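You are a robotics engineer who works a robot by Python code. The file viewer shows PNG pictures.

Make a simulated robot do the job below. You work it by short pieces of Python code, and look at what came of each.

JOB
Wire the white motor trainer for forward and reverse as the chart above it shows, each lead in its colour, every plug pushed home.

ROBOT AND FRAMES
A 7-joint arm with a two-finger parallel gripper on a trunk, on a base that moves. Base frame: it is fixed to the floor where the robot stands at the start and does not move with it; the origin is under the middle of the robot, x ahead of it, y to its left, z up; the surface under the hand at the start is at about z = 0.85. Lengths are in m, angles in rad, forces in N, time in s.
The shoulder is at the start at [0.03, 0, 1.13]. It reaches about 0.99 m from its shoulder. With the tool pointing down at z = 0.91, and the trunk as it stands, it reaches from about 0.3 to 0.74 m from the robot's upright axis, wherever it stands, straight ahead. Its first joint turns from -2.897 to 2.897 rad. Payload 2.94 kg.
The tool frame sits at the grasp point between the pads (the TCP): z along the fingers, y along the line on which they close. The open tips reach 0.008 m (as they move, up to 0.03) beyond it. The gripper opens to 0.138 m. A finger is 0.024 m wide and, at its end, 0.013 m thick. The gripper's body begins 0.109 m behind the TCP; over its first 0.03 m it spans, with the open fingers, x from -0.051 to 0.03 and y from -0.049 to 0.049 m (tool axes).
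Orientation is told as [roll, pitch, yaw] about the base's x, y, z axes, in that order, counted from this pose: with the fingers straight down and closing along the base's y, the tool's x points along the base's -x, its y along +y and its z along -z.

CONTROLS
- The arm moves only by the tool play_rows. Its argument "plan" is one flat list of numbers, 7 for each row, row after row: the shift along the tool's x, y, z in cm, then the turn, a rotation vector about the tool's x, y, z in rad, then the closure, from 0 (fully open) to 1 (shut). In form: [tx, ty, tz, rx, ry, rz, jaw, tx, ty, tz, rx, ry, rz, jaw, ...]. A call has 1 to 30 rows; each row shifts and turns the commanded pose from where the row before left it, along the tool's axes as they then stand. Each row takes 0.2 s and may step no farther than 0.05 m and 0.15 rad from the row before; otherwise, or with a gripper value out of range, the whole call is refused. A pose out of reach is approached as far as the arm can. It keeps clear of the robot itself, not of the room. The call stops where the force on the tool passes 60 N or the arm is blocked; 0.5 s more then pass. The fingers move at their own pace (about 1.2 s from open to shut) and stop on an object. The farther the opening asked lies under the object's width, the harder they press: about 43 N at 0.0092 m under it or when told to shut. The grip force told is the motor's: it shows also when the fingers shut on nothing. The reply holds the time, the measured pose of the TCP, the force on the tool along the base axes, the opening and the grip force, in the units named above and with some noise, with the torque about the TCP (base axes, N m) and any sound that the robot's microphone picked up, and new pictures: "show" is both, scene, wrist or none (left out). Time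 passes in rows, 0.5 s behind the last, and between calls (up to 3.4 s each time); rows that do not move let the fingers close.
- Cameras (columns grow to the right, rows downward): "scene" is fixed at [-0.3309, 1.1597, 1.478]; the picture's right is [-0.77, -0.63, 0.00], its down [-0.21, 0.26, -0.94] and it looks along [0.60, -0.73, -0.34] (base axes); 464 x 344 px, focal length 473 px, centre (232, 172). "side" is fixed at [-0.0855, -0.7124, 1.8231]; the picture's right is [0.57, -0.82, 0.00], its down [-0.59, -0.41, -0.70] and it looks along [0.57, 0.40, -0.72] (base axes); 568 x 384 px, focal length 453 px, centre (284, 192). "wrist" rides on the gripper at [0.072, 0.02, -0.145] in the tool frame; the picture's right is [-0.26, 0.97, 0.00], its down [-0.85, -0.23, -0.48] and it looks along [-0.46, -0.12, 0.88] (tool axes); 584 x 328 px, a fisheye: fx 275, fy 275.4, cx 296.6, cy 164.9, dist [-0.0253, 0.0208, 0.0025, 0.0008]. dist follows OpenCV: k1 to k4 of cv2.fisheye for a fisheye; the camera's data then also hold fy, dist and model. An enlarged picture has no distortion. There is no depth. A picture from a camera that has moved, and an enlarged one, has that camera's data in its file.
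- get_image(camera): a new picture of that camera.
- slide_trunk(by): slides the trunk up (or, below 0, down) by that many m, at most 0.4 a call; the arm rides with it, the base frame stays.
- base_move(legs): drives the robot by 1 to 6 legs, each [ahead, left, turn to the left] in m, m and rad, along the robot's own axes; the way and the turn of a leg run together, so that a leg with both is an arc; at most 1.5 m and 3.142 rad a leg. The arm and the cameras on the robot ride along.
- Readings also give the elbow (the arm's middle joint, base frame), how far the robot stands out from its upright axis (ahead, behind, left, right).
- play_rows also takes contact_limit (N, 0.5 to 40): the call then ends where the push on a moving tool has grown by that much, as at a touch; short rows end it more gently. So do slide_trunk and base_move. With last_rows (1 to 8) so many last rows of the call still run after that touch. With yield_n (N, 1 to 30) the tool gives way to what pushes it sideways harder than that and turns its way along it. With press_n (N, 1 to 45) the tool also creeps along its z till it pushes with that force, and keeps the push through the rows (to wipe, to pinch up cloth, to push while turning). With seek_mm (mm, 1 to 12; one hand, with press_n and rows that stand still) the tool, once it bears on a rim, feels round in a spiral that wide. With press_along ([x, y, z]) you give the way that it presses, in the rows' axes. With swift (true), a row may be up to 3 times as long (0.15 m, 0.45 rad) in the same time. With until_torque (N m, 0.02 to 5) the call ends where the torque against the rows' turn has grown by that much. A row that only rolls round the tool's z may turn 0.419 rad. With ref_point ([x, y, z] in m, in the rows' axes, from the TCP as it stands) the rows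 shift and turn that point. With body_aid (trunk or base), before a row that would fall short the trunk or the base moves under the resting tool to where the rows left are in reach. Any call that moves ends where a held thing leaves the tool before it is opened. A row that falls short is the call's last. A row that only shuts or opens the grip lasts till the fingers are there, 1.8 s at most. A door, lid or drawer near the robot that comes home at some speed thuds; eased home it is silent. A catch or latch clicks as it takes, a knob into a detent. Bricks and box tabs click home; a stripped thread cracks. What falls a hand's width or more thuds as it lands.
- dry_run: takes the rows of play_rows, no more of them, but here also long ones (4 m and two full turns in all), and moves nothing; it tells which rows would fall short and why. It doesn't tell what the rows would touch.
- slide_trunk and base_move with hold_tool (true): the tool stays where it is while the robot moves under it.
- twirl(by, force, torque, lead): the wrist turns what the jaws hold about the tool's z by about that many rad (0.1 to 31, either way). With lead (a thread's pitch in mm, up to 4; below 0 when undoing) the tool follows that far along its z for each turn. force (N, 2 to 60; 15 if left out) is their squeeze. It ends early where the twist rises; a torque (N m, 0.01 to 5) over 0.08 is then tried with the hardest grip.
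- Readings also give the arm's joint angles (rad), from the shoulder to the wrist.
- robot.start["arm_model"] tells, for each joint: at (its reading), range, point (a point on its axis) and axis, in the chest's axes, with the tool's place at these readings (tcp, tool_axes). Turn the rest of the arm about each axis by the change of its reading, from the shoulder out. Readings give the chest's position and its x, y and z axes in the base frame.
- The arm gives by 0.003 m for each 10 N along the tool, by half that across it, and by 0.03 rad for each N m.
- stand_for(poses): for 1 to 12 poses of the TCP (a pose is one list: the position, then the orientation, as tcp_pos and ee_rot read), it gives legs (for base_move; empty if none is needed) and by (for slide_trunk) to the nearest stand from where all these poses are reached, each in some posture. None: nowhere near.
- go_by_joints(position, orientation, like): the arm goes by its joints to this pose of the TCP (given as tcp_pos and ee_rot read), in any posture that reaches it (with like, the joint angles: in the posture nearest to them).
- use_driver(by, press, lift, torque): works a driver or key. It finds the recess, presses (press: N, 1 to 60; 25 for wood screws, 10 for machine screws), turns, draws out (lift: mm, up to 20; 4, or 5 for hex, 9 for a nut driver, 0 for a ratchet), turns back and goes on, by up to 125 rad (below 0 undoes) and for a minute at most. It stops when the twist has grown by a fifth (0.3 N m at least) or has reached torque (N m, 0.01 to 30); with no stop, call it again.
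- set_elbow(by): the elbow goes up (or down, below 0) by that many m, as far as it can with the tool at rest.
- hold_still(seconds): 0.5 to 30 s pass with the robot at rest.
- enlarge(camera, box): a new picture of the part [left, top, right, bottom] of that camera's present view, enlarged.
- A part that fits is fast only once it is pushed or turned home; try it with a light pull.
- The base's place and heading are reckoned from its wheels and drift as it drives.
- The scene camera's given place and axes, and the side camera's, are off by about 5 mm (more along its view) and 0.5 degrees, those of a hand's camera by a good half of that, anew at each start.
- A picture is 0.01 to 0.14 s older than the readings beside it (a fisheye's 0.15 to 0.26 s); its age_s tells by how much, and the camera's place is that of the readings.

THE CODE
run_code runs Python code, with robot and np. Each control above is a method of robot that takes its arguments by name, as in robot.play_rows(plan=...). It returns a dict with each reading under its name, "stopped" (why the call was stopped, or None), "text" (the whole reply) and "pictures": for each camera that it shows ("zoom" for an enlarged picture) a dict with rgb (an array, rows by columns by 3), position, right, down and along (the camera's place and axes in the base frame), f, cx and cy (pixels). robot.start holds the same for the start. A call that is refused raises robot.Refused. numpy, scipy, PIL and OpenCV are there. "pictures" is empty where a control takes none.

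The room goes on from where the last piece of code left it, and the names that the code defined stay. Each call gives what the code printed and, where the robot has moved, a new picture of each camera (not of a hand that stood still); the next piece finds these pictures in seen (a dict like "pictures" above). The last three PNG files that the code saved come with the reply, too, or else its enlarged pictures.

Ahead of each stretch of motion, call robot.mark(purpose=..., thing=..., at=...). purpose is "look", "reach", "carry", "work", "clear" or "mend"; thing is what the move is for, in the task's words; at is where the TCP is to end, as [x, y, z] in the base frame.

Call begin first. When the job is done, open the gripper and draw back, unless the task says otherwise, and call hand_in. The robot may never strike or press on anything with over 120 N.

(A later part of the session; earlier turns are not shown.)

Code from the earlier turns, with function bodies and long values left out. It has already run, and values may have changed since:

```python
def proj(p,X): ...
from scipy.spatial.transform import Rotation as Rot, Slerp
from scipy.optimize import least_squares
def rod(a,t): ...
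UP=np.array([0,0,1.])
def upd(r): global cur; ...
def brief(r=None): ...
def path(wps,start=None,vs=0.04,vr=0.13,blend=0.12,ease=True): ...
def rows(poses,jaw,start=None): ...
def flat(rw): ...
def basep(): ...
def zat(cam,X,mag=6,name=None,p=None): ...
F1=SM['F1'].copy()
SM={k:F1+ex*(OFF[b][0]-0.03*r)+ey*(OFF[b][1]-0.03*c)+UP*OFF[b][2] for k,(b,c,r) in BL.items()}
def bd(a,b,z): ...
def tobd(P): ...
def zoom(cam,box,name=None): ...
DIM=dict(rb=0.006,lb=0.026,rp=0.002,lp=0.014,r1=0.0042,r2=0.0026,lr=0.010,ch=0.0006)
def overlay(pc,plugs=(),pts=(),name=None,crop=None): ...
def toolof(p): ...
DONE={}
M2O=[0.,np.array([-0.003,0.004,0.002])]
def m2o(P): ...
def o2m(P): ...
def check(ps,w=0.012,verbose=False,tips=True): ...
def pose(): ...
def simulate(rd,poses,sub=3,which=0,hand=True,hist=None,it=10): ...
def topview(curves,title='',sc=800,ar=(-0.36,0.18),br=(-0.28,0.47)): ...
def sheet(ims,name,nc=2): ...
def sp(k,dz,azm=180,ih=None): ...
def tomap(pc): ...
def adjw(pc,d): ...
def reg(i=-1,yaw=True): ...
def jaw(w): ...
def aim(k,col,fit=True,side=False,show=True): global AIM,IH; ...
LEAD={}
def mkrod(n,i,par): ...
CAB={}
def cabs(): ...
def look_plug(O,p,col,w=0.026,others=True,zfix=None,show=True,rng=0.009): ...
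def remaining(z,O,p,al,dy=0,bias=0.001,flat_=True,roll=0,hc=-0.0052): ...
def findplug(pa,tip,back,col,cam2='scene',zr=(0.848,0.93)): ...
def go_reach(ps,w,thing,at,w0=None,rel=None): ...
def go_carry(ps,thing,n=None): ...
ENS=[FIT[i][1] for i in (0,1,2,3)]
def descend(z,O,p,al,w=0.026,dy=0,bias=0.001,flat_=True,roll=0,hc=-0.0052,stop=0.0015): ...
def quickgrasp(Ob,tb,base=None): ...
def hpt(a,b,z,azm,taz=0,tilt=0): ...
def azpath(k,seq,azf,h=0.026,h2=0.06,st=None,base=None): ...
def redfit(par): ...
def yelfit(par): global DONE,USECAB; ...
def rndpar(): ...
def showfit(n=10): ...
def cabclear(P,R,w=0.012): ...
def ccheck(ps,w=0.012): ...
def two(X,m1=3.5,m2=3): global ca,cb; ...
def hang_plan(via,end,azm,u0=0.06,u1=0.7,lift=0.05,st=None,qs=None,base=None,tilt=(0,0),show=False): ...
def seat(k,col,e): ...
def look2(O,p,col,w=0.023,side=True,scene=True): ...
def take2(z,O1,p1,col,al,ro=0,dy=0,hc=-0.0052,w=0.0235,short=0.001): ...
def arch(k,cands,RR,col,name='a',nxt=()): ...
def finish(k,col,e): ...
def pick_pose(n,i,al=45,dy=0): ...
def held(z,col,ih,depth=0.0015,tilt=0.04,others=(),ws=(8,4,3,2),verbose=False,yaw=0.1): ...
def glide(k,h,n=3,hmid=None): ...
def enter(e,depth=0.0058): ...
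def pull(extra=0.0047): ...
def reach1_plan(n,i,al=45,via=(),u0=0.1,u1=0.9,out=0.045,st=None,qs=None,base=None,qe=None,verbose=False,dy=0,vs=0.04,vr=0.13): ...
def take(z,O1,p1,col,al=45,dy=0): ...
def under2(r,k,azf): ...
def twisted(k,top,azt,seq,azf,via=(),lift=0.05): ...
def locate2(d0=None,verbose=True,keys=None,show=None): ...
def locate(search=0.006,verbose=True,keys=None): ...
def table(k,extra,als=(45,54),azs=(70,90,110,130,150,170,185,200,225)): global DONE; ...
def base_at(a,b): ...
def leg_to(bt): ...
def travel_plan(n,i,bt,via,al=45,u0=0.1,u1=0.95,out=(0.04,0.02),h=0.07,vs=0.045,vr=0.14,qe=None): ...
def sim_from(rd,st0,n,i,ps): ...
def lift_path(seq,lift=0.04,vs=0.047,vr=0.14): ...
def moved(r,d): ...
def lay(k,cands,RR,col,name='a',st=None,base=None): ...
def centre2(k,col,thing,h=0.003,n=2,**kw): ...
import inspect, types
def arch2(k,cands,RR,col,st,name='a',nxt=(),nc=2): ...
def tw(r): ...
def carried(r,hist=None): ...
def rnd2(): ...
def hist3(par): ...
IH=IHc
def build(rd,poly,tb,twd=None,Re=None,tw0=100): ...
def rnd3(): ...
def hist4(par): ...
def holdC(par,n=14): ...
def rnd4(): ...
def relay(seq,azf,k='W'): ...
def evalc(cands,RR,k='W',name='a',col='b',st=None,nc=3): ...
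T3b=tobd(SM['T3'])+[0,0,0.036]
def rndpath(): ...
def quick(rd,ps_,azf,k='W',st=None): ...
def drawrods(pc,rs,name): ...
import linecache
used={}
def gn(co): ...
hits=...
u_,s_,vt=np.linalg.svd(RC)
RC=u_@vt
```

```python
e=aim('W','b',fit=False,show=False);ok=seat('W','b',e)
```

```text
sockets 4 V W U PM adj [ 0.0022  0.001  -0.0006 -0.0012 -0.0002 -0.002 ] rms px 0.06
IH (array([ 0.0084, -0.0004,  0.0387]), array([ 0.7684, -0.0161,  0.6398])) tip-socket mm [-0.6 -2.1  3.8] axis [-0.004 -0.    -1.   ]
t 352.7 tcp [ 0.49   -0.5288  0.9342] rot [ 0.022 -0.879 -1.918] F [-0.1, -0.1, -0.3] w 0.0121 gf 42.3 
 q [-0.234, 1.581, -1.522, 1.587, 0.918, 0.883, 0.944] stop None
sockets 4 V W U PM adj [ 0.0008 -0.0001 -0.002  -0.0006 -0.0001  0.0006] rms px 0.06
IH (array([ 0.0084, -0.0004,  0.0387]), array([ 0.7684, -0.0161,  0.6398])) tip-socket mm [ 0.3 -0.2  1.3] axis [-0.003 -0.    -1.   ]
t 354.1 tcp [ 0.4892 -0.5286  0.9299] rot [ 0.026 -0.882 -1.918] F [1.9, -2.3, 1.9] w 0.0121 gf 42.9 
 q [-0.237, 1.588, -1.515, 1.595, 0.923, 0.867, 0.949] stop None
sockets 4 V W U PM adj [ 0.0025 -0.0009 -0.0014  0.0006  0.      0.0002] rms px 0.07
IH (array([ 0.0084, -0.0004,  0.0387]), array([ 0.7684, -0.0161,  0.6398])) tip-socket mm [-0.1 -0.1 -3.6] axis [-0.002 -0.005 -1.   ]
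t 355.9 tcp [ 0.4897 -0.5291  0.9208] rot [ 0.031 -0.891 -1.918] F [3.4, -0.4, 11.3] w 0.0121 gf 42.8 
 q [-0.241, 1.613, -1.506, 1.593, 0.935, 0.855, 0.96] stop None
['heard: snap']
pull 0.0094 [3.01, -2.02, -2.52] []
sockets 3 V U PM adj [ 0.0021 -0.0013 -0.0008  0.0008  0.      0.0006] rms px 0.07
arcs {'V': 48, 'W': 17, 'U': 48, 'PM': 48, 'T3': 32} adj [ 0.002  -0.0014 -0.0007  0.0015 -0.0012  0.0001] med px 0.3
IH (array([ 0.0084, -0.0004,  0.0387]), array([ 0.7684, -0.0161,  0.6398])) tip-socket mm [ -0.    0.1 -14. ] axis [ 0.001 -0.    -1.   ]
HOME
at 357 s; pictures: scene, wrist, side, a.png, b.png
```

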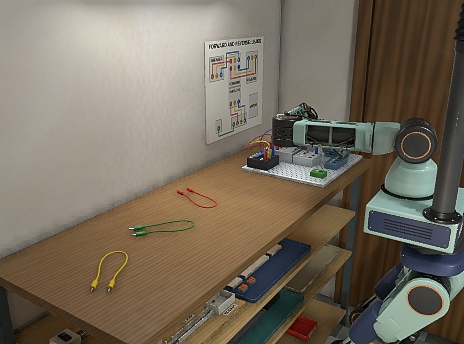

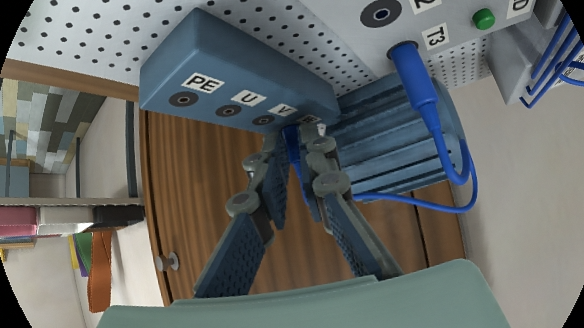

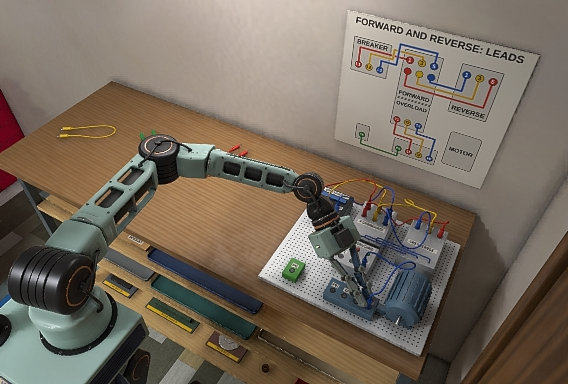

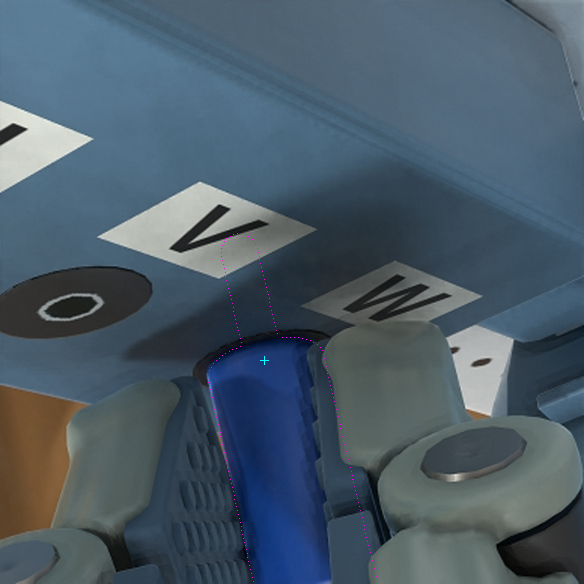

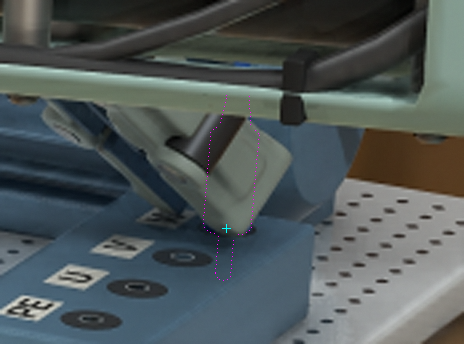

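```python
D0=dict(DONE);CAB.pop('b3',None)
CAB['b3']=(np.array([T3b,(-0.17,-0.07,0.955),(-0.15,-0.11,0.955),(-0.135,-0.16,0.965),(-0.14,-0.165,0.99),(-0.18,-0.14,0.99),(-0.23,-0.125,0.965),(-0.265,-0.115,0.95),tobd(SM['W'])+[0,0,0.036]]),'b')
S2=base_at(-0.672,0.68);print(leg_to(S2),LEAD['yC'])
ps,Pg,Rg=travel_plan('yC',0,S2,[(-0.22,0.02,1.06),(-0.16,0.35,1.07)],u0=0.12,u1=0.95);ccheck(ps[1:],0.02)
r=robot.dry_run(plan=flat(rows(ps,jaw(0.026))[:30]));print(r['text'][:300])
```

```text
[0.012287703871758711, 0.3069794273316186, 0.0] [(array([0.5077, 0.627 , 0.854 ]), array([-0.6536,  0.7568,  0.    ])), (array([0.4769, 0.6014, 0.8537]), array([-0.6379,  0.7701,  0.    ]))]
    2.12 [-0.54  1.26 -0.82  0.78  1.43  1.79  0.95]
    2.76 [-0.2   1.16  0.17  0.78  0.58  1.5   1.13]
    7.93 [-0.46  1.21 -0.56  0.78 -1.93 -1.7  -2.17]
    9.26 [-0.2   1.16  0.18  0.78 -2.56 -1.5  -2.01]
rows 21 ik 0.0001 q_end [-0.55  1.28 -0.86  0.78  1.47  1.81  0.95] max dq 0.17 min clear 0 (0.0427, 'plugT3', (0.014, 0.032, -0.002)) end (0.0831, 'table', (-0.012, 0.026, 0.03))
[-0.32  1.54 -1.58  1.62  0.87  0.96  0.95] (0.0427, 'plugT3', (0.014, 0.032, -0.002))
[-0.36  1.48 -1.62  1.62  0.83  1.03  0.94] (0.0555, 'plugT3', (0.012, 0.026, 0.03))
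[-0.4   1.4  -1.65  1.61  0.81  1.11  0.9 ] (0.082, 'plugT3', (0.012, 0.026, 0.03))
[-0.44  1.31 -1.67  1.6   0.79  1.19  0.86] (0.1139, 'plugT3', (0.012, 0.026, 0.03))
[-0.5   1.25 -1.67  1.6   0.79  1.26  0.84] (0.1383, 'ovl', (0.012, 0.026, 0.03))
[-0.55  1.2  -1.66  1.61  0.8   1.33  0.83] (0.1508, 'pe', (0.012, -0.013, 0.03))
[-0.6   1.15 -1.65  1.61  0.81  1.4   0.82] (0.1515, 'plugL1', (0.012, 0.026, 0.03))
[-0.64  1.1  -1.63  1.6   0.82  1.46  0.82] (0.1575, 'plugL1', (0.0, 0.026, 0.03))
[-0.68  1.06 -1.6   1.59  0.85  1.52  0.82] (0.1694, 'plugL1', (-0.012, 0.026, 0.03))
[-0.7   1.02 -1.57  1.57  0.88  1.58  0.82] (0.1849, 'table', (0.012, 0.026, 0.03))
[-0.72  0.99 -1.52  1.54  0.91  1.64  0.83] (0.1854, 'table', (-0.012, 0.026, 0.03))
[-0.73  0.97 -1.47  1.52  0.96  1.67  0.83] (0.1788, 'table', (-0.012, 0.026, 0.03))
[-0.73  0.97 -1.4   1.5   1.02  1.7   0.82] (0.1677, 'table', (-0.012, 0.026, 0.03))
[-0.73  0.97 -1.33  1.47  1.08  1.72  0.81] (0.1554, 'table', (-0.012, 0.026, 0.03))
[-0.71  0.99 -1.25  1.43  1.14  1.74  0.8 ] (0.1435, 'table', (-0.012, 0.026, 0.03))
[-0.69  1.01 -1.17  1.37  1.21  1.77  0.8 ] (0.1321, 'table', (-0.012, 0.026, 0.03))
[-0.66  1.05 -1.09  1.28  1.27  1.79  0.79] (0.1211, 'table', (-0.012, 0.026, 0.03))
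[-0.63  1.1  -1.01  1.17  1.33  1.82  0.8 ] (0.1104, 'table', (-0.012, 0.026, 0.03))
[-0.59  1.17 -0.94  1.03  1.4   1.83  0.82] (0.0999, 'table', (-0.012, 0.026, 0.03))
[-0.56  1.24 -0.88  0.86  1.45  1.83  0.89] (0.089, 'table', (-0.012, 0.026, 0.03))
[-0.55  1.28 -0.86  0.78  1.47  1.81  0.95] (0.0831, 'table', (-0.012, 0.026, 0.03))
  cables 0 (0.028, 'b3', (-0.012, 0.023, 0.03)) end (0.422, 'r1', (0.0, 0.0, -0.272))
every row is in reach
at 357 s; pictures: scene, wrist, side
```

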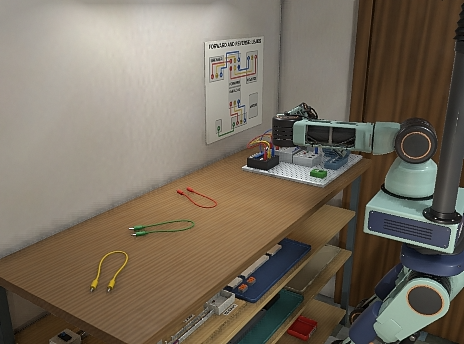

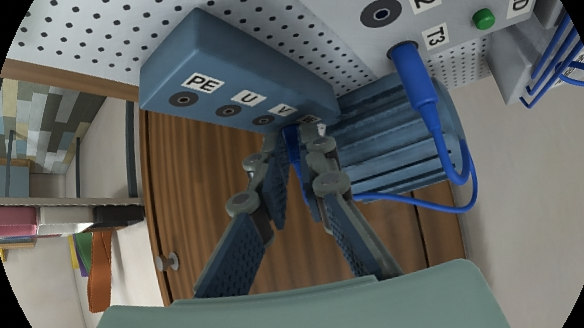

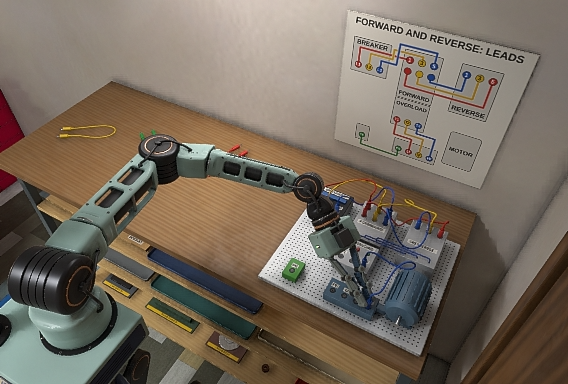

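```python
go_reach(ps,0.026,'yellow lead for T2-V',Pg,w0=0.019,rel='blue plug in W')
upd(robot.base_move(legs=[leg_to(S2)]));brief()
z,O1,p1=look_plug(*LEAD['yC'][0],'y',rng=0.015)
cb=zat('side',bd(-0.2,-0.08,0.93),mag=3.5,name='b');ca=zat('scene',bd(-0.2,-0.08,0.93),mag=6,name='c')
```

```text
t 362.7 tcp [0.5607 0.294  0.9646] rot [-0.001  0.78  -0.846] F [0.3, -0.1, 0.2] w 0.0256 gf 0.1 
 q [-0.506, 1.241, -0.723, 0.77, 1.346, 1.761, 0.962] stop None
t 366.0 tcp [0.5291 0.5964 0.9647] rot [ 0.001  0.784 -0.841] F [0.1, -0.3, -0.1] w 0.0256 gf 0.1 
 q [-0.508, 1.239, -0.723, 0.775, 1.347, 1.759, 0.958] stop None
plug [0.5016 0.6296 0.8578] [-0.6455  0.7637 -0.0022] n [104] med 0.1 {}
seen-map mm [-5.9  3.2  3.8] az 124.7 el -0.1 fk-cam tool mm [ 1.4 -1.9 -1.6]
at 366 s; pictures: scene, wrist, side, a.png, b.png, c.png
```

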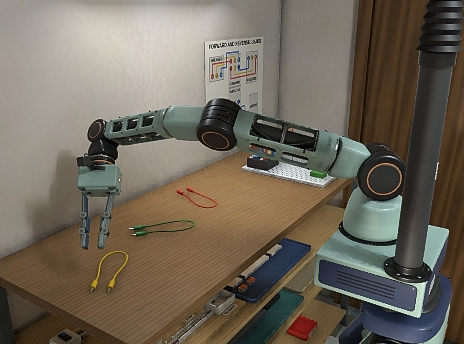

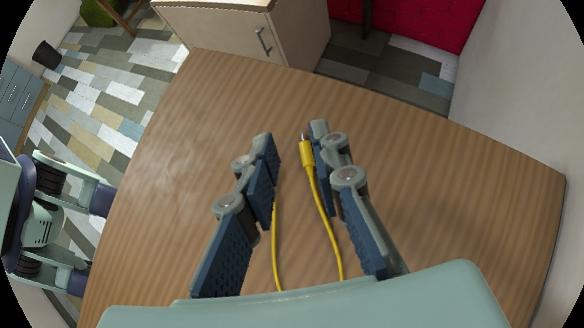

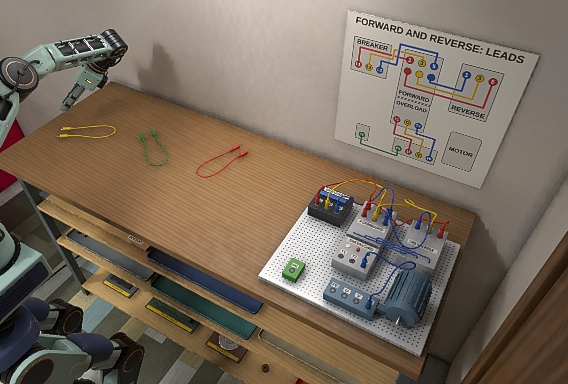

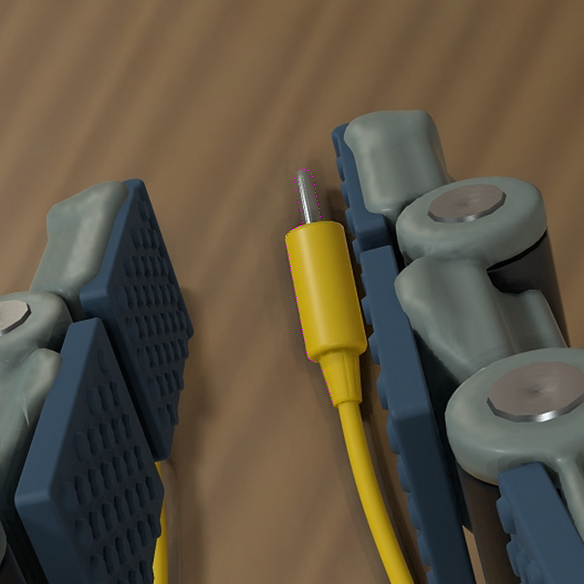

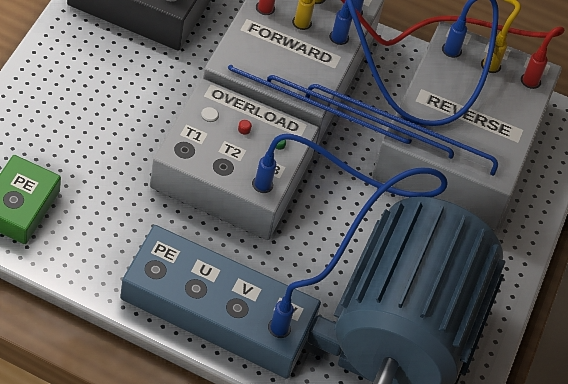

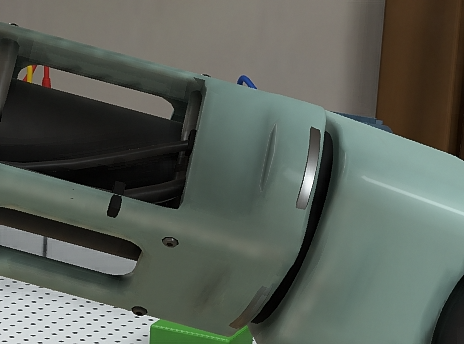

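```python
robot.mark(purpose='reach',thing='yellow lead for T2-V',at=list(map(float,Pg)))
descend(z,O1,p1,45,stop=0.016)
z,O1,p1=look_plug(O1,p1,'y');dv=remaining(z,O1,p1,45)
```

```text
t 367.0 tcp [0.5149 0.6129 0.8978] rot [ 0.001  0.784 -0.854] F [0.5, 0.1, 0.4] w 0.0256 gf 0.0 
 q [-0.546, 1.299, -0.677, 0.853, 1.353, 1.646, 0.892] stop None
plug [0.5011 0.6285 0.855 ] [-0.6438  0.7652 -0.0016] n [211] med 0.18 {}
seen-map mm [-0.6 -1.1 -2.8] az 124.6 el -0.1 fk-cam tool mm [ 2.1 -0.2 -0.9]
remaining mm [  0.2  -0.8 -18. ] rot [ 0.002  0.    -0.001]
at 367 s; pictures: scene, wrist, side, a.png
```

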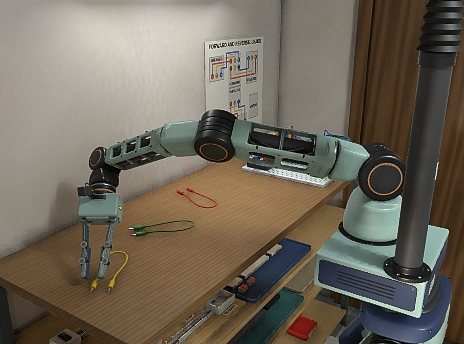

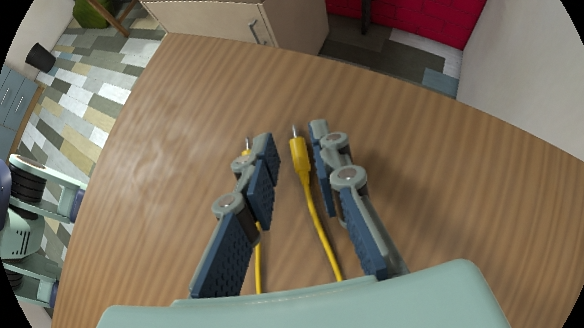

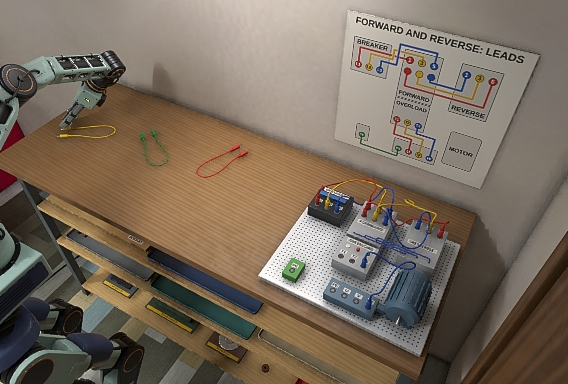

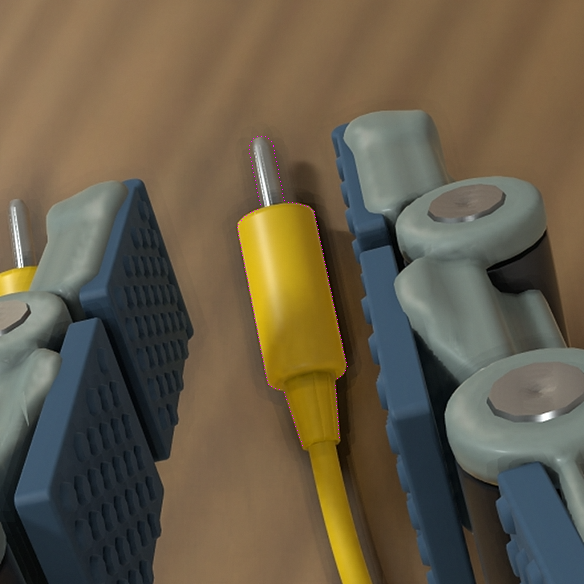

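```python
ok=take(z,O1,p1,'y',45);stY=pose()
```

```text
t 368.0 tcp [0.5151 0.6124 0.8793] rot [ 0.002  0.784 -0.854] F [-0.1, 0.0, 0.5] w 0.0256 gf 0.3 
 q [-0.539, 1.326, -0.665, 0.843, 1.353, 1.627, 0.88] stop None
plug [0.5001 0.6297 0.8557] [-0.6443  0.7648  0.0032] n [229] med 0.22 {}
seen-map mm [-0.9  1.3  0.7] az 124.7 el 0.2 fk-cam tool mm [ 2.6 -1.3 -0.4]
remaining mm [-0.2  0.1  0.4] rot [ 0.002  0.001 -0.001]
t 368.7 tcp [0.5151 0.6124 0.8792] rot [ 0.002  0.784 -0.854] F [0.2, 0.2, -0.1] w 0.012 gf 42.7 
 q [-0.539, 1.326, -0.665, 0.843, 1.353, 1.627, 0.88] stop None
plug [0.5003 0.6293 0.8561] [-0.6422  0.7665 -0.0024] n [129] med 0.01 {}
IH (array([ 0.0061, -0.0002,  0.04  ]), array([0.7067, 0.0034, 0.7075])) nominal (array([0.0058, 0.    , 0.0399]), array([0.7071, 0.    , 0.7071]))
at 369 s; pictures: scene, wrist, side, a.png
```

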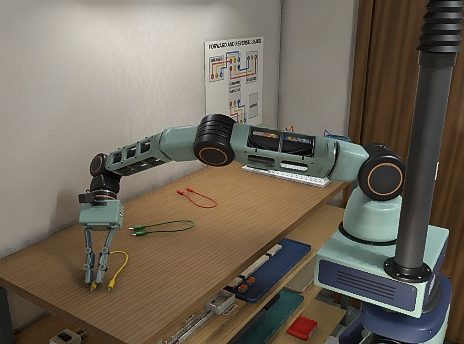

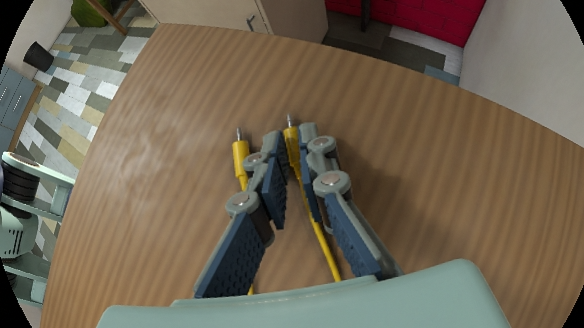

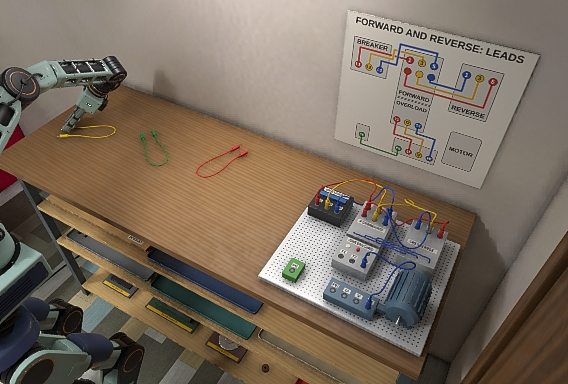

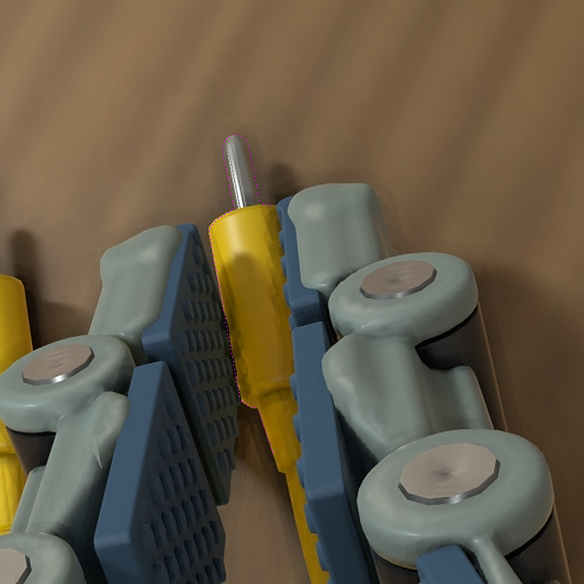

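```python
SKIP='T2';S3=base_at(-0.674,0.37);bp=basep();dW=np.r_[np.array(bp[:2])-np.array(S3[:2]),0];dab=tobd(o2m(m2o(bd(0,0,0))+dW))-tobd(bd(0,0,0));print(dab)
table('T2',[],als=(45,),azs=(130,150,170,185,190,195,200,205))
def rod308(n,i,par):
    r=mkrod(n,i,par);r.l[1:-1]*=0.312/r.l[1:-1].sum();r.ps[:2*r.N]=np.repeat(r.l[1:-1],2)*np.tile([0.5,1],r.N);return r
HY={}
for azh in (215,245):
    H=(-0.212,0.115,1.165)
    ps1=lift_path([(-0.11,1.02,1.175,135),(-0.12,0.75,1.18,135+(azh-135)*0.65),(H[0]+dab[0],H[1]+dab[1],H[2],azh)]);check(ps1[2:])
    rs=[]
    for par in ENS:
        r,hh=sim_from(rod308('yC',0,par),stY,'yC',0,ps1);r=moved(r,dW);rs.append(r);print('  ',r.x0.round(3),r.free()[0].round(3),r.free()[1].round(2),'low when b<0.85',hh[hh[:,1]<0.85,2].min().round(3))
    HY[azh]=(ps1,rs,(ps1[-1][0]-dW,ps1[-1][1]))
sheet([topview(cabs()+[(r.nodes(),'y',2) for r in v[1]]) for v in HY.values()],'a')
```

```text
[0.0011 0.3055 0.    ]
T2 []
   45 130:10lugT3/0.63 150:5lugT3/0.66 170:4lugT3/0.71 185:4lugT3/0.77 190:4lugT3/0.79 195:3lugT3/0.80 200:2lugT3/0.82 205:0lugT3/0.84
rows 25 ik 0.0001 q_end [-1.66 -0.26 -2.57  1.68  0.68  1.26 -1.74] max dq 0.51 min clear 0 (0.0837, 'table', (-0.012, -0.019, 0.03)) end (0.3183, 'table', (0.012, 0.019, 0.03))
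   [-0.212  0.116  1.201] [-0.183  0.146  0.919] [ 0.07  0.03 -1.  ] low when b<0.85 0.908
   [-0.212  0.116  1.201] [-0.187  0.146  0.91 ] [-0.01  0.05 -1.  ] low when b<0.85 0.897
   [-0.212  0.116  1.201] [-0.18   0.144  0.925] [ 0.04  0.03 -1.  ] low when b<0.85 0.914
   [-0.212  0.116  1.201] [-0.189  0.141  0.905] [ 0.04  0.04 -1.  ] low when b<0.85 0.892
rows 28 ik 0.0001 q_end [-1.84 -0.6  -2.57  1.22  0.43  1.66 -1.89] max dq 0.5 min clear 0 (0.0823, 'table', (-0.012, -0.019, 0.03)) end (0.3183, 'table', (0.012, 0.019, 0.03))
   [-0.212  0.116  1.201] [-0.202  0.156  0.919] [ 0.04  0.06 -1.  ] low when b<0.85 0.907
   [-0.212  0.116  1.201] [-0.207  0.155  0.91 ] [-0.03  0.04 -1.  ] low when b<0.85 0.896
   [-0.212  0.116  1.201] [-0.199  0.156  0.924] [ 0.01  0.05 -1.  ] low when b<0.85 0.913
   [-0.212  0.116  1.201] [-0.206  0.149  0.905] [ 0.01  0.06 -1.  ] low when b<0.85 0.892
at 369 s; pictures: a.png
```

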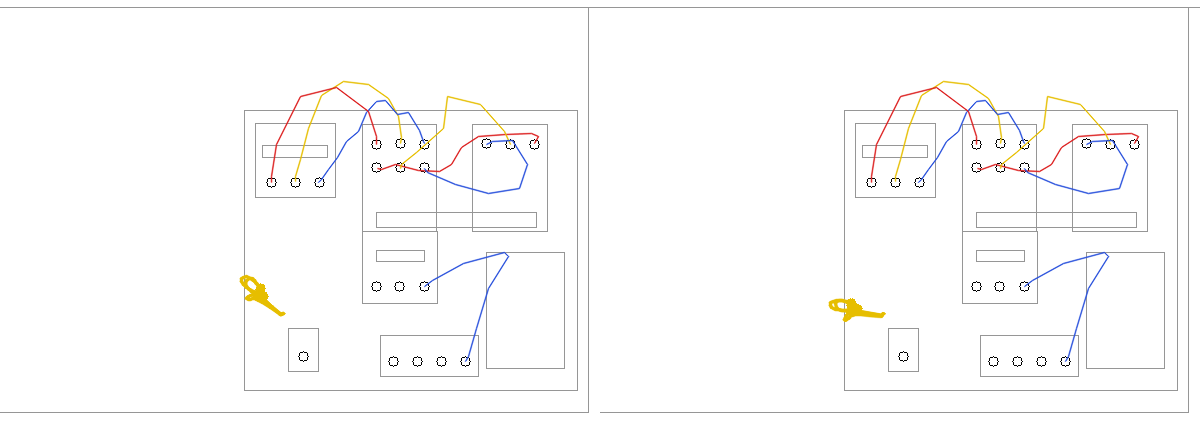

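```python
HY={}
for azh in (215,235):
    H=(-0.212,0.11,1.165)
    ps1=lift_path([(-0.07,1.01,1.175,132),(-0.005,0.74,1.178,132+(azh-132)*0.65),(H[0]+dab[0],H[1]+dab[1],H[2],azh)]);check(ps1[2:],verbose=azh==215)
    rs=[]
    for par in ENS:
        r,hh=sim_from(rod308('yC',0,par),stY,'yC',0,ps1);r=moved(r,dW);rs.append(r)
    print('low',hh[hh[:,1]<0.86,2].min().round(3),[r.free()[0].round(3).tolist() for r in rs])
    HY[azh]=(ps1,rs,(ps1[-1][0]-dW,ps1[-1][1]))
```

```text
rows 26 ik 0.0001 q_end [ 0.14  0.44 -1.15  1.67  1.13  1.64 -2.03] max dq 0.33 min clear 0 (0.0838, 'table', (-0.012, -0.019, 0.03)) end (0.3183, 'table', (0.012, 0.019, 0.03))
[-0.69  1.14 -0.81  0.93  1.2   1.61  0.97] (0.0838, 'table', (-0.012, -0.019, 0.03))
[-0.76  1.09 -0.89  0.93  1.12  1.59  1.01] (0.1088, 'table', (-0.012, -0.019, 0.03))
[-0.83  1.06 -0.96  0.91  1.04  1.58  1.06] (0.1343, 'table', (-0.012, -0.019, 0.03))
[-0.89  1.05 -1.03  0.88  0.95  1.58  1.11] (0.1605, 'table', (-0.012, -0.019, 0.03))
[-0.94  1.04 -1.1   0.83  0.87  1.59  1.15] (0.1869, 'table', (0.012, -0.019, 0.03))
[-0.99  1.05 -1.16  0.77  0.79  1.61  1.19] (0.2083, 'wall', (-0.051, 0.05, -0.109))
[-1.02  1.06 -1.23  0.7   0.71  1.64  1.22] (0.2163, 'wall', (-0.051, 0.05, -0.109))
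[-1.04  1.08 -1.28  0.63  0.64  1.66  1.25] (0.2246, 'wall', (-0.051, 0.05, -0.109))
[-1.05  1.1  -1.34  0.55  0.57  1.69  1.26] (0.2278, 'wall', (-0.012, 0.019, 0.03))
[-1.07  1.12 -1.4   0.5   0.49  1.7   1.25] (0.2238, 'wall', (-0.012, 0.019, 0.03))
[-1.24  1.08 -1.46  0.83  0.42  1.47  1.1 ] (0.2162, 'wall', (-0.012, 0.019, 0.03))
[-1.37  0.98 -1.48  1.16  0.4   1.2   0.89] (0.2073, 'wall', (-0.012, 0.019, 0.03))
[-1.44  0.87 -1.49  1.39  0.39  0.97  0.69] (0.1991, 'wall', (-0.012, 0.019, 0.03))
[-1.46  0.73 -1.47  1.56  0.39  0.78  0.48] (0.1915, 'wall', (-0.012, 0.019, 0.03))
[-1.42  0.56 -1.42  1.68  0.38  0.63  0.25] (0.1846, 'wall', (-0.012, 0.019, 0.03))
[-1.3   0.38 -1.3   1.75  0.38  0.52 -0.  ] (0.1783, 'wall', (-0.012, 0.019, 0.03))
[-1.05  0.24 -1.1   1.78  0.45  0.49 -0.32] (0.1737, 'wall', (-0.012, -0.019, 0.03))
[-0.9   0.13 -1.02  1.84  0.54  0.51 -0.58] (0.1892, 'wall', (-0.012, -0.019, 0.03))
[-0.8   0.05 -1.    1.9   0.62  0.55 -0.8 ] (0.2123, 'wall', (-0.012, -0.019, 0.03))
[-0.72  0.01 -1.04  1.93  0.71  0.63 -1.03] (0.2356, 'wall', (-0.012, -0.019, 0.03))
[-0.64  0.   -1.11  1.94  0.81  0.76 -1.26] (0.259, 'wall', (-0.012, -0.019, 0.03))
[-0.55  0.06 -1.19  1.92  0.91  0.94 -1.47] (0.2825, 'wall', (-0.012, -0.019, 0.03))
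[-0.39  0.17 -1.24  1.87  1.02  1.16 -1.68] (0.3062, 'wall', (-0.012, -0.019, 0.03))
[-0.18  0.29 -1.22  1.81  1.09  1.37 -1.84] (0.3206, 'table', (0.012, 0.019, 0.03))
[ 0.04  0.39 -1.17  1.72  1.12  1.56 -1.97] (0.3191, 'table', (0.012, 0.019, 0.03))
[ 0.14  0.44 -1.15  1.67  1.13  1.64 -2.03] (0.3183, 'table', (0.012, 0.019, 0.03))
low 0.892 [[-0.182, 0.141, 0.919], [-0.187, 0.141, 0.91], [-0.18, 0.138, 0.925], [-0.189, 0.136, 0.905]]
rows 28 ik 0.0001 q_end [ 0.42  0.58 -0.88  1.37  1.07  1.88 -2.19] max dq 0.4 min clear 0 (0.083, 'table', (-0.012, -0.019, 0.03)) end (0.3183, 'table', (0.012, 0.019, 0.03))
low 0.892 [[-0.195, 0.149, 0.919], [-0.2, 0.148, 0.91], [-0.191, 0.148, 0.924], [-0.2, 0.142, 0.905]]
at 369 s; pictures: none, as the robot has not moved
```

```python
S3b=(S3[0],S3[1],bp[2],bp[3])
def lay2(k,cands,col,name='a',base=None,nc=2):
    ims=[];out=[]
    for RR,st,seq,azf in cands:
        p2=azpath(k,seq,azf,h=0.03,h2=0.055,st=st,base=base);rs=[];print(seq,azf,len(p2))
        for rd in RR:
            r=rd.copy();simulate(r,[st]+p2+[sp(k,0,azf)]*3,sub=2,it=7);rs.append(r);O_,t=r.free();print('   ',O_.round(3),t.round(2),np.round(quickgrasp(O_,t,base)[:3],3),round(under2(r,k,azf),3))
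        ims.append(topview(cabs()+[(r.nodes(),col,2) for r in rs],'%d>%d'%(seq[0][3],azf),sc=900,ar=(-0.33,0.05),br=(-0.2,0.25)));out.append((p2,rs))
    sheet(ims,name,nc);return out
c_=[(HY[215][1],HY[215][2],[(-0.218,0.105,1.125,214),(-0.203,0.025,1.06,205),(-0.187,-0.02,0.985,193)],190),
(HY[235][1],HY[235][2],[(-0.218,0.105,1.125,234),(-0.203,0.025,1.06,220),(-0.187,-0.02,0.985,197)],190),
(HY[215][1],HY[215][2],[(-0.21,0.085,1.125,214),(-0.2,0.015,1.06,205),(-0.187,-0.025,0.985,193)],190),
(HY[235][1],HY[235][2],[(-0.205,0.08,1.125,234),(-0.2,0.01,1.06,220),(-0.187,-0.025,0.985,197)],190)]
res=lay2('T2',c_,'y',base=S3b)
```

```text
[(-0.218, 0.105, 1.125, 214), (-0.203, 0.025, 1.06, 205), (-0.187, -0.02, 0.985, 193)] 190 9
    [-0.177  0.181  0.865] [-0.45  0.89 -0.08] [ 0.015 45.     0.   ] 0.016
    [-0.17   0.192  0.853] [-0.28  0.94 -0.21] [ 0.013 45.     0.   ] 0.016
    [-0.177  0.127  0.867] [-0.6   0.79 -0.06] [ 0.01 52.    0.  ] 0.016
    [-0.177  0.167  0.868] [-0.36  0.93 -0.02] [ 0.015 45.     0.   ] 0.016
[(-0.218, 0.105, 1.125, 234), (-0.203, 0.025, 1.06, 220), (-0.187, -0.02, 0.985, 197)] 190 9
    [-0.186  0.191  0.854] [-0.42  0.89 -0.18] [ 0.009 45.     0.   ] 0.016
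    [-0.195  0.192  0.853] [-0.54  0.82 -0.17] [ 0.008 45.     0.   ] 0.016
    [-0.185  0.135  0.868] [-0.59  0.81  0.01] [ 0.009 60.     0.   ] 0.016
    [-0.19   0.192  0.853] [-0.36  0.91 -0.21] [ 0.012 45.     0.   ] 0.016
[(-0.21, 0.085, 1.125, 214), (-0.2, 0.015, 1.06, 205), (-0.187, -0.025, 0.985, 193)] 190 9
    [-0.179  0.118  0.867] [-0.71  0.7  -0.12] [ 0.012 52.     0.   ] 0.016
    [-0.166  0.16   0.868] [-0.3   0.96 -0.01] [ 0.015 45.     0.   ] 0.016
    [-0.171  0.106  0.867] [-0.69  0.69 -0.23] [ 0.012 52.     0.   ] 0.016
    [-0.18   0.134  0.868] [-0.59  0.81  0.  ] [ 0.009 60.     0.   ] 0.016
[(-0.205, 0.08, 1.125, 234), (-0.2, 0.01, 1.06, 220), (-0.187, -0.025, 0.985, 197)] 190 10
    [-0.182  0.116  0.867] [-0.73  0.68 -0.05] [ 0.009 60.     0.   ] 0.016
    [-0.181  0.133  0.869] [-0.62  0.78  0.09] [ 0.009 60.     0.   ] 0.016
    [-0.176  0.113  0.867] [-0.69  0.72 -0.06] [ 0.009 60.     0.   ] 0.016
    [-0.187  0.123  0.869] [-0.76  0.65  0.05] [ 0.009 60.     0.   ] 0.016
at 369 s; pictures: a.png
```

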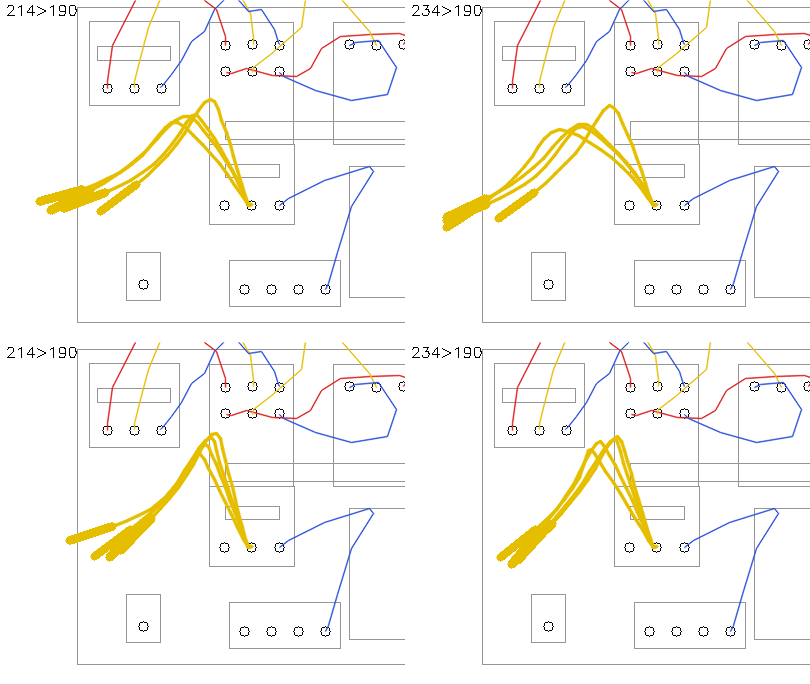

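```python
H=(-0.205,0.09,1.165);azh=215
ps1=lift_path([(-0.07,1.01,1.175,132),(-0.005,0.74,1.178,132+(azh-132)*0.65),(H[0]+dab[0],H[1]+dab[1],H[2],azh)]);check(ps1[2:])
RY=[moved(sim_from(rod308('yC',0,par),stY,'yC',0,ps1)[0],dW) for par in ENS]
if go_carry(ps1,'yellow lead toward T2'):
    robot.mark(purpose='carry',thing='yellow lead toward T2',at=list(map(float,pose()[0]-dW)))
    upd(robot.base_move(legs=[leg_to(S3)]));brief();print(basep(),S3)
    two(bd(-0.19,0.1,1.03),2.8,2.2)
```

```text
rows 27 ik 0.0001 q_end [ 0.24  0.49 -1.09  1.59  1.16  1.67 -2.02] max dq 0.36 min clear 0 (0.0823, 'table', (-0.012, -0.019, 0.03)) end (0.3183, 'table', (0.012, 0.019, 0.03))
t 375.2 tcp [ 0.4757 -0.0565  1.1919] rot [-0.003 -0.785  0.72 ] F [0.6, -0.7, -0.6] w 0.012 gf 42.5 
 q [0.255, 0.482, -1.058, 1.599, 1.148, 1.649, -2.025] stop None
t 378.6 tcp [ 0.5153 -0.3533  1.1944] rot [-0.001 -0.785  0.733] F [-0.2, 0.2, -0.1] w 0.012 gf 43.0 
 q [0.257, 0.482, -1.058, 1.597, 1.148, 1.649, -2.023] stop None
(0.0341, -0.1148, np.float64(0.15056617230540575), 1.1324) (np.float64(0.03089412614519821), np.float64(-0.11662111595427907), np.float64(0.13682023823803144), 1.1309)
at 380 s; pictures: scene, wrist, side, a.png, b.png
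```

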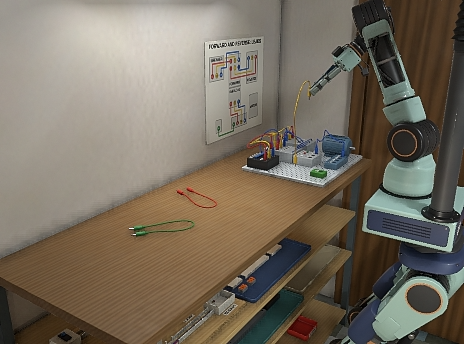

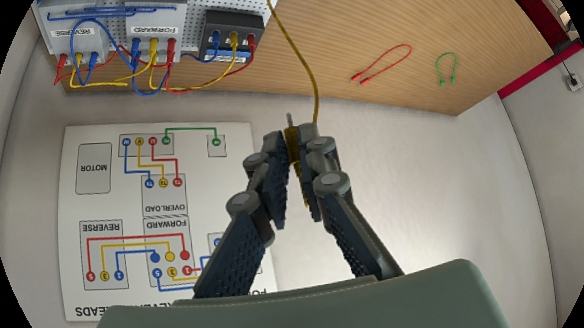

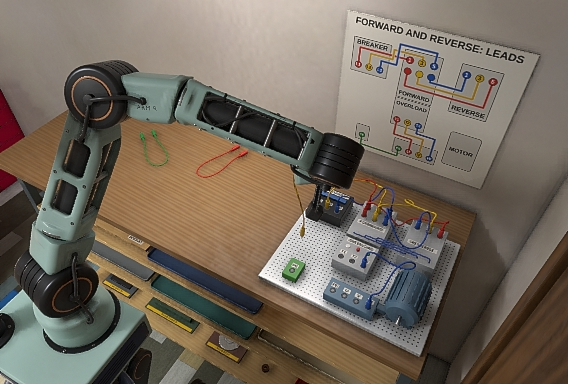

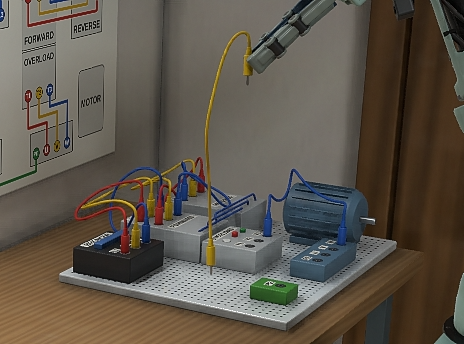

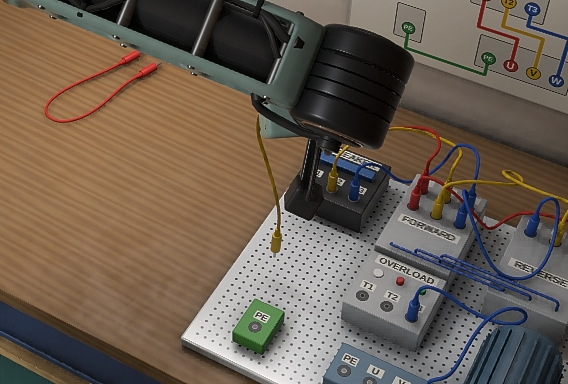

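```python
Pw,Rw=pose();Oh=o2m(Pw+Rw@IH[0]);ph=rod((0,0,1),-M2O[0])@Rw@IH[1]
zs=zat('scene',Oh+UP*0.01,mag=12);overlay(zs,[(Oh,ph)],name='a')
zw=tomap(zoom('wrist',(40,0,280,110)));overlay(zw,[(SM[k],-UP) for k in DONE if k[0] in 'FGLR'],name='b')
```

```text
at 381 s; pictures: a.png, b.png
```

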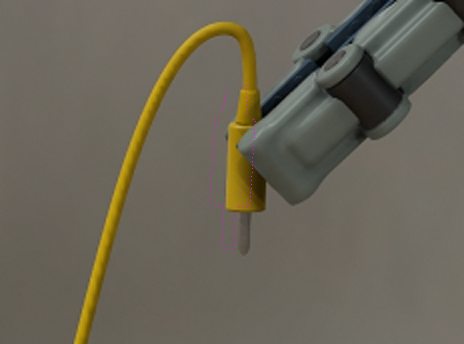

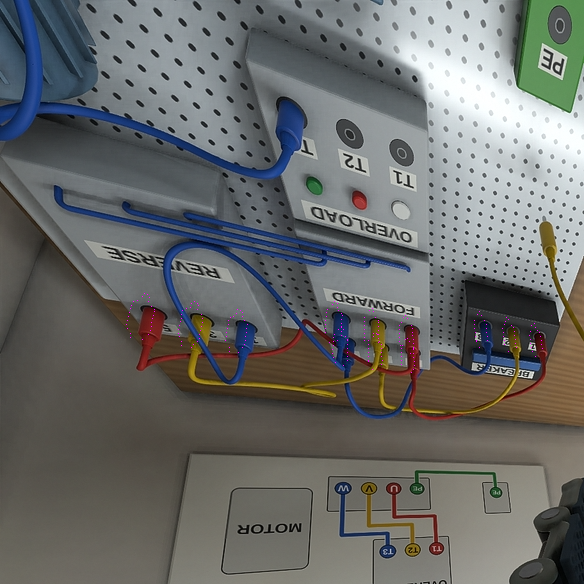

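```python
pts={'T2':(349.5,134),'T1':(401.5,153),'PE':(560,25),'T3':(290,107),'G5':(340,319),'G3':(378,325),'G1':(412,331),'R1':(246,325),'R5':(153,314),'L3':(485,326),'L2':(512,331),'L1':(540,336)}
wt=np.array([2,2,2,0.7]+[0.5]*8)[:,None];X=np.array([SM[k] for k in pts]);Uv=np.array(list(pts.values()))
def fr(d):
    q=adjw(zw,d);P,R=q['tool'];tip=P+R@(IH[0]+IH[1]*DIM['lp'])
    return np.r_[((proj(q,X)-Uv)*wt).ravel(),(proj(zs,tip)[0]-[245,255])*0.3,d[3:5]/0.003,d[2]/0.002]
s=least_squares(fr,np.zeros(6),x_scale=0.001);print(s.x.round(4),np.abs(s.fun).max().round(1),s.fun.round(1))
t=adjw(zw,s.x)['tool'];print('old',M2O);M2O[0]=float(Rot.from_matrix(Rw@t[1].T).as_rotvec()[2]);M2O[1]=Pw-F1-rod((0,0,1),M2O[0])@(t[0]-F1);print('new',M2O)
print('held at',tobd(o2m(Pw+Rw@IH[0])),'base',tobd(o2m(np.r_[basep()[:2],0])))
Of,pf=findplug(cb,(276,257),(277,226),'y',zr=(0.87,0.96))
```

```text
[-0.0007 -0.0038 -0.0029  0.0009 -0.0001 -0.004 ] 3.9 [-0.  -0.7 -0.1 -1.  -0.2  0.4  1.   3.9  0.3 -0.6 -0.3 -0.4 -0.3 -0.4 -0.2  0.7 -0.1 -0.8 -0.1 -0.1  0.3  0.1 -0.6  0.1 -1.1 -0.1  0.3 -0.  -1.5]
old [0.01501763661528295, array([ 0.0075,  0.0123, -0.0002])]
new [0.01874697334491611, array([0.0097, 0.0179, 0.0017])]
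held at [-0.201   0.091   1.1592] base [-0.6721  0.3686 -0.0017]
plug [ 0.5553 -0.3227  0.9077] [-0.0066 -0.0545 -0.9985] n [15, 45] med 0.25 {}
bd [-0.1684  0.1163  0.9077] az -102.4 el -86.9
at 381 s; pictures: a.png, b.png
```

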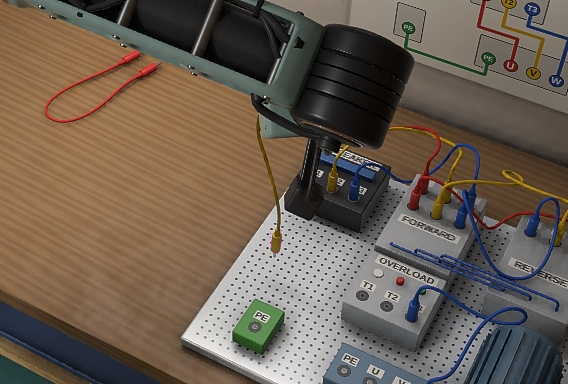

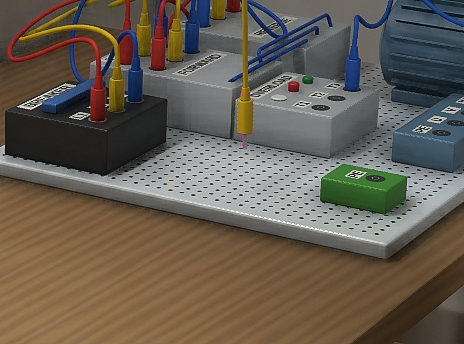

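```python
M2O[1][2]=0.0005
stH=pose();RY2=[]
for r in RY:
    r=r.copy();P0,R0_=ps1[-1][0]-dW,ps1[-1][1];d_=bd(*r.x0)-(o2m(stH[0]+stH[1]@IH[0])+UP*0.036);r.x0=tobd(o2m(stH[0]+stH[1]@IH[0])+UP*0.036);RY2.append(r)
c_=[(RY2,stH,[(-0.21,0.088,1.125,214),(-0.2,0.015,1.06,205),(-0.187,-0.025,0.985,193)],190),
(RY2,stH,[(-0.215,0.09,1.12,214),(-0.205,0.02,1.06,205),(-0.19,-0.022,0.985,191)],187)]
res=lay2('T2',c_,'y')
for p2,_ in res: check(p2[1:]);ccheck(p2)
```

```text
[(-0.21, 0.088, 1.125, 214), (-0.2, 0.015, 1.06, 205), (-0.187, -0.025, 0.985, 193)] 190 8
    [-0.178  0.112  0.867] [-0.73  0.66 -0.17] [ 0.012 52.     0.   ] 0.016
    [-0.164  0.193  0.853] [-0.25  0.94 -0.21] [ 0.013 45.     0.   ] 0.016
    [-0.17   0.105  0.867] [-0.68  0.67 -0.3 ] [ 0.015 45.     0.   ] 0.016
    [-0.171  0.146  0.867] [-0.46  0.88 -0.1 ] [ 0.015 45.     0.   ] 0.016
[(-0.215, 0.09, 1.12, 214), (-0.205, 0.02, 1.06, 205), (-0.19, -0.022, 0.985, 191)] 187 8
    [-0.178  0.134  0.867] [-0.59  0.8  -0.12] [ 0.012 52.     0.   ] 0.016
    [-0.167  0.192  0.853] [-0.28  0.94 -0.21] [ 0.013 45.     0.   ] 0.016
    [-0.173  0.109  0.867] [-0.69  0.68 -0.25] [ 0.015 45.     0.   ] 0.016
    [-0.172  0.153  0.867] [-0.41  0.91 -0.09] [ 0.015 45.     0.   ] 0.016
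rows 7 ik 0.0 q_end [ 0.45  0.88 -0.89  1.77  1.63  1.29 -2.22] max dq 0.09 min clear 6 (0.0041, 'plugT3', (0.012, -0.019, 0.03)) end (0.0041, 'plugT3', (0.012, -0.019, 0.03))
  cables 7 (0.01, 'b3', (0.0, -0.019, 0.03)) end (0.01, 'b3', (0.0, -0.019, 0.03))
rows 7 ik 0.0 q_end [ 0.43  0.86 -0.89  1.81  1.66  1.26 -2.21] max dq 0.1 min clear 6 (0.0051, 'plugT3', (0.012, -0.019, 0.03)) end (0.0051, 'plugT3', (0.012, -0.019, 0.03))
  cables 7 (0.01, 'b3', (0.0, -0.019, 0.03)) end (0.01, 'b3', (0.0, -0.019, 0.03))
at 381 s; pictures: a.png
```

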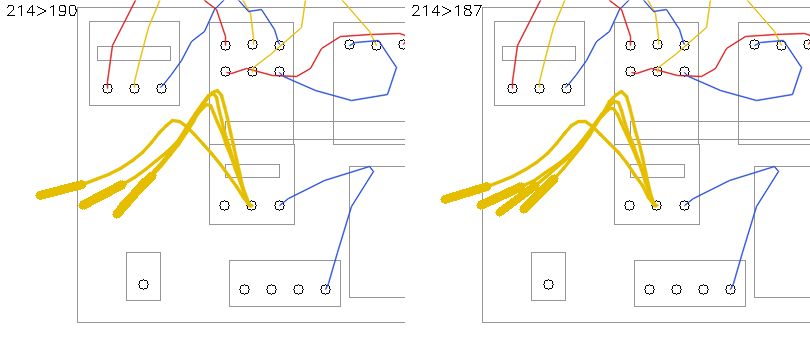

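```python
cT=tobd(SM['T2']);seqY=[(-0.21,0.088,1.125,214),(-0.2,0.015,1.06,205),(-0.187,-0.02,0.985,191),(cT[0]-0.002,cT[1]+0.004,cT[2]+0.055,187),(cT[0]-0.001,cT[1]+0.003,cT[2]+0.032,187)]
p2=path(path([hpt(*s) for s in seqY],vs=0.02,vr=0.06),blend=0.03);check(p2[1:])
if go_carry(p2,'yellow plug to T2'):
    e=aim('T2','y');reg(yaw=True);cb=zat('side',bd(-0.16,0.08,0.89),mag=5,name='c')
```

```text
rows 7 ik 0.0 q_end [ 0.42  0.85 -0.9   1.82  1.65  1.25 -2.21] max dq 0.1 min clear 6 (0.0081, 'plugT3', (0.012, -0.019, 0.03)) end (0.0081, 'plugT3', (0.012, -0.019, 0.03))
t 383.5 tcp [ 0.5441 -0.4587  0.9639] rot [ 0.003 -0.789  0.239] F [0.3, -0.5, -1.0] w 0.012 gf 43.3 
 q [0.426, 0.85, -0.897, 1.815, 1.644, 1.265, -2.204] stop None
sockets 3 T2 T1 V adj [ 0.0015  0.0007 -0.0008  0.0004  0.0001 -0.0047] rms px 0.03
arcs {'T2': 48, 'T1': 48, 'T3': 34, 'V': 48, 'W': 32, 'L3': 27} adj [ 0.0017  0.0008 -0.0006  0.0007  0.0014 -0.0051] med px 0.24
plug [ 0.5556 -0.4658  0.9306] [ 0.0153 -0.0503 -0.9986] n [81, 22] med 0.06 {}
IH (array([0.0067, 0.0001, 0.0398]), array([ 0.7021, -0.0561,  0.7099])) tip-socket mm [-3.6  3.1 19. ] axis [ 0.01  -0.051 -0.999]
M2O 0.0227 [0.0098 0.0185 0.0014]
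at 384 s; pictures: scene, wrist, side, a.png, b.png, c.png
```

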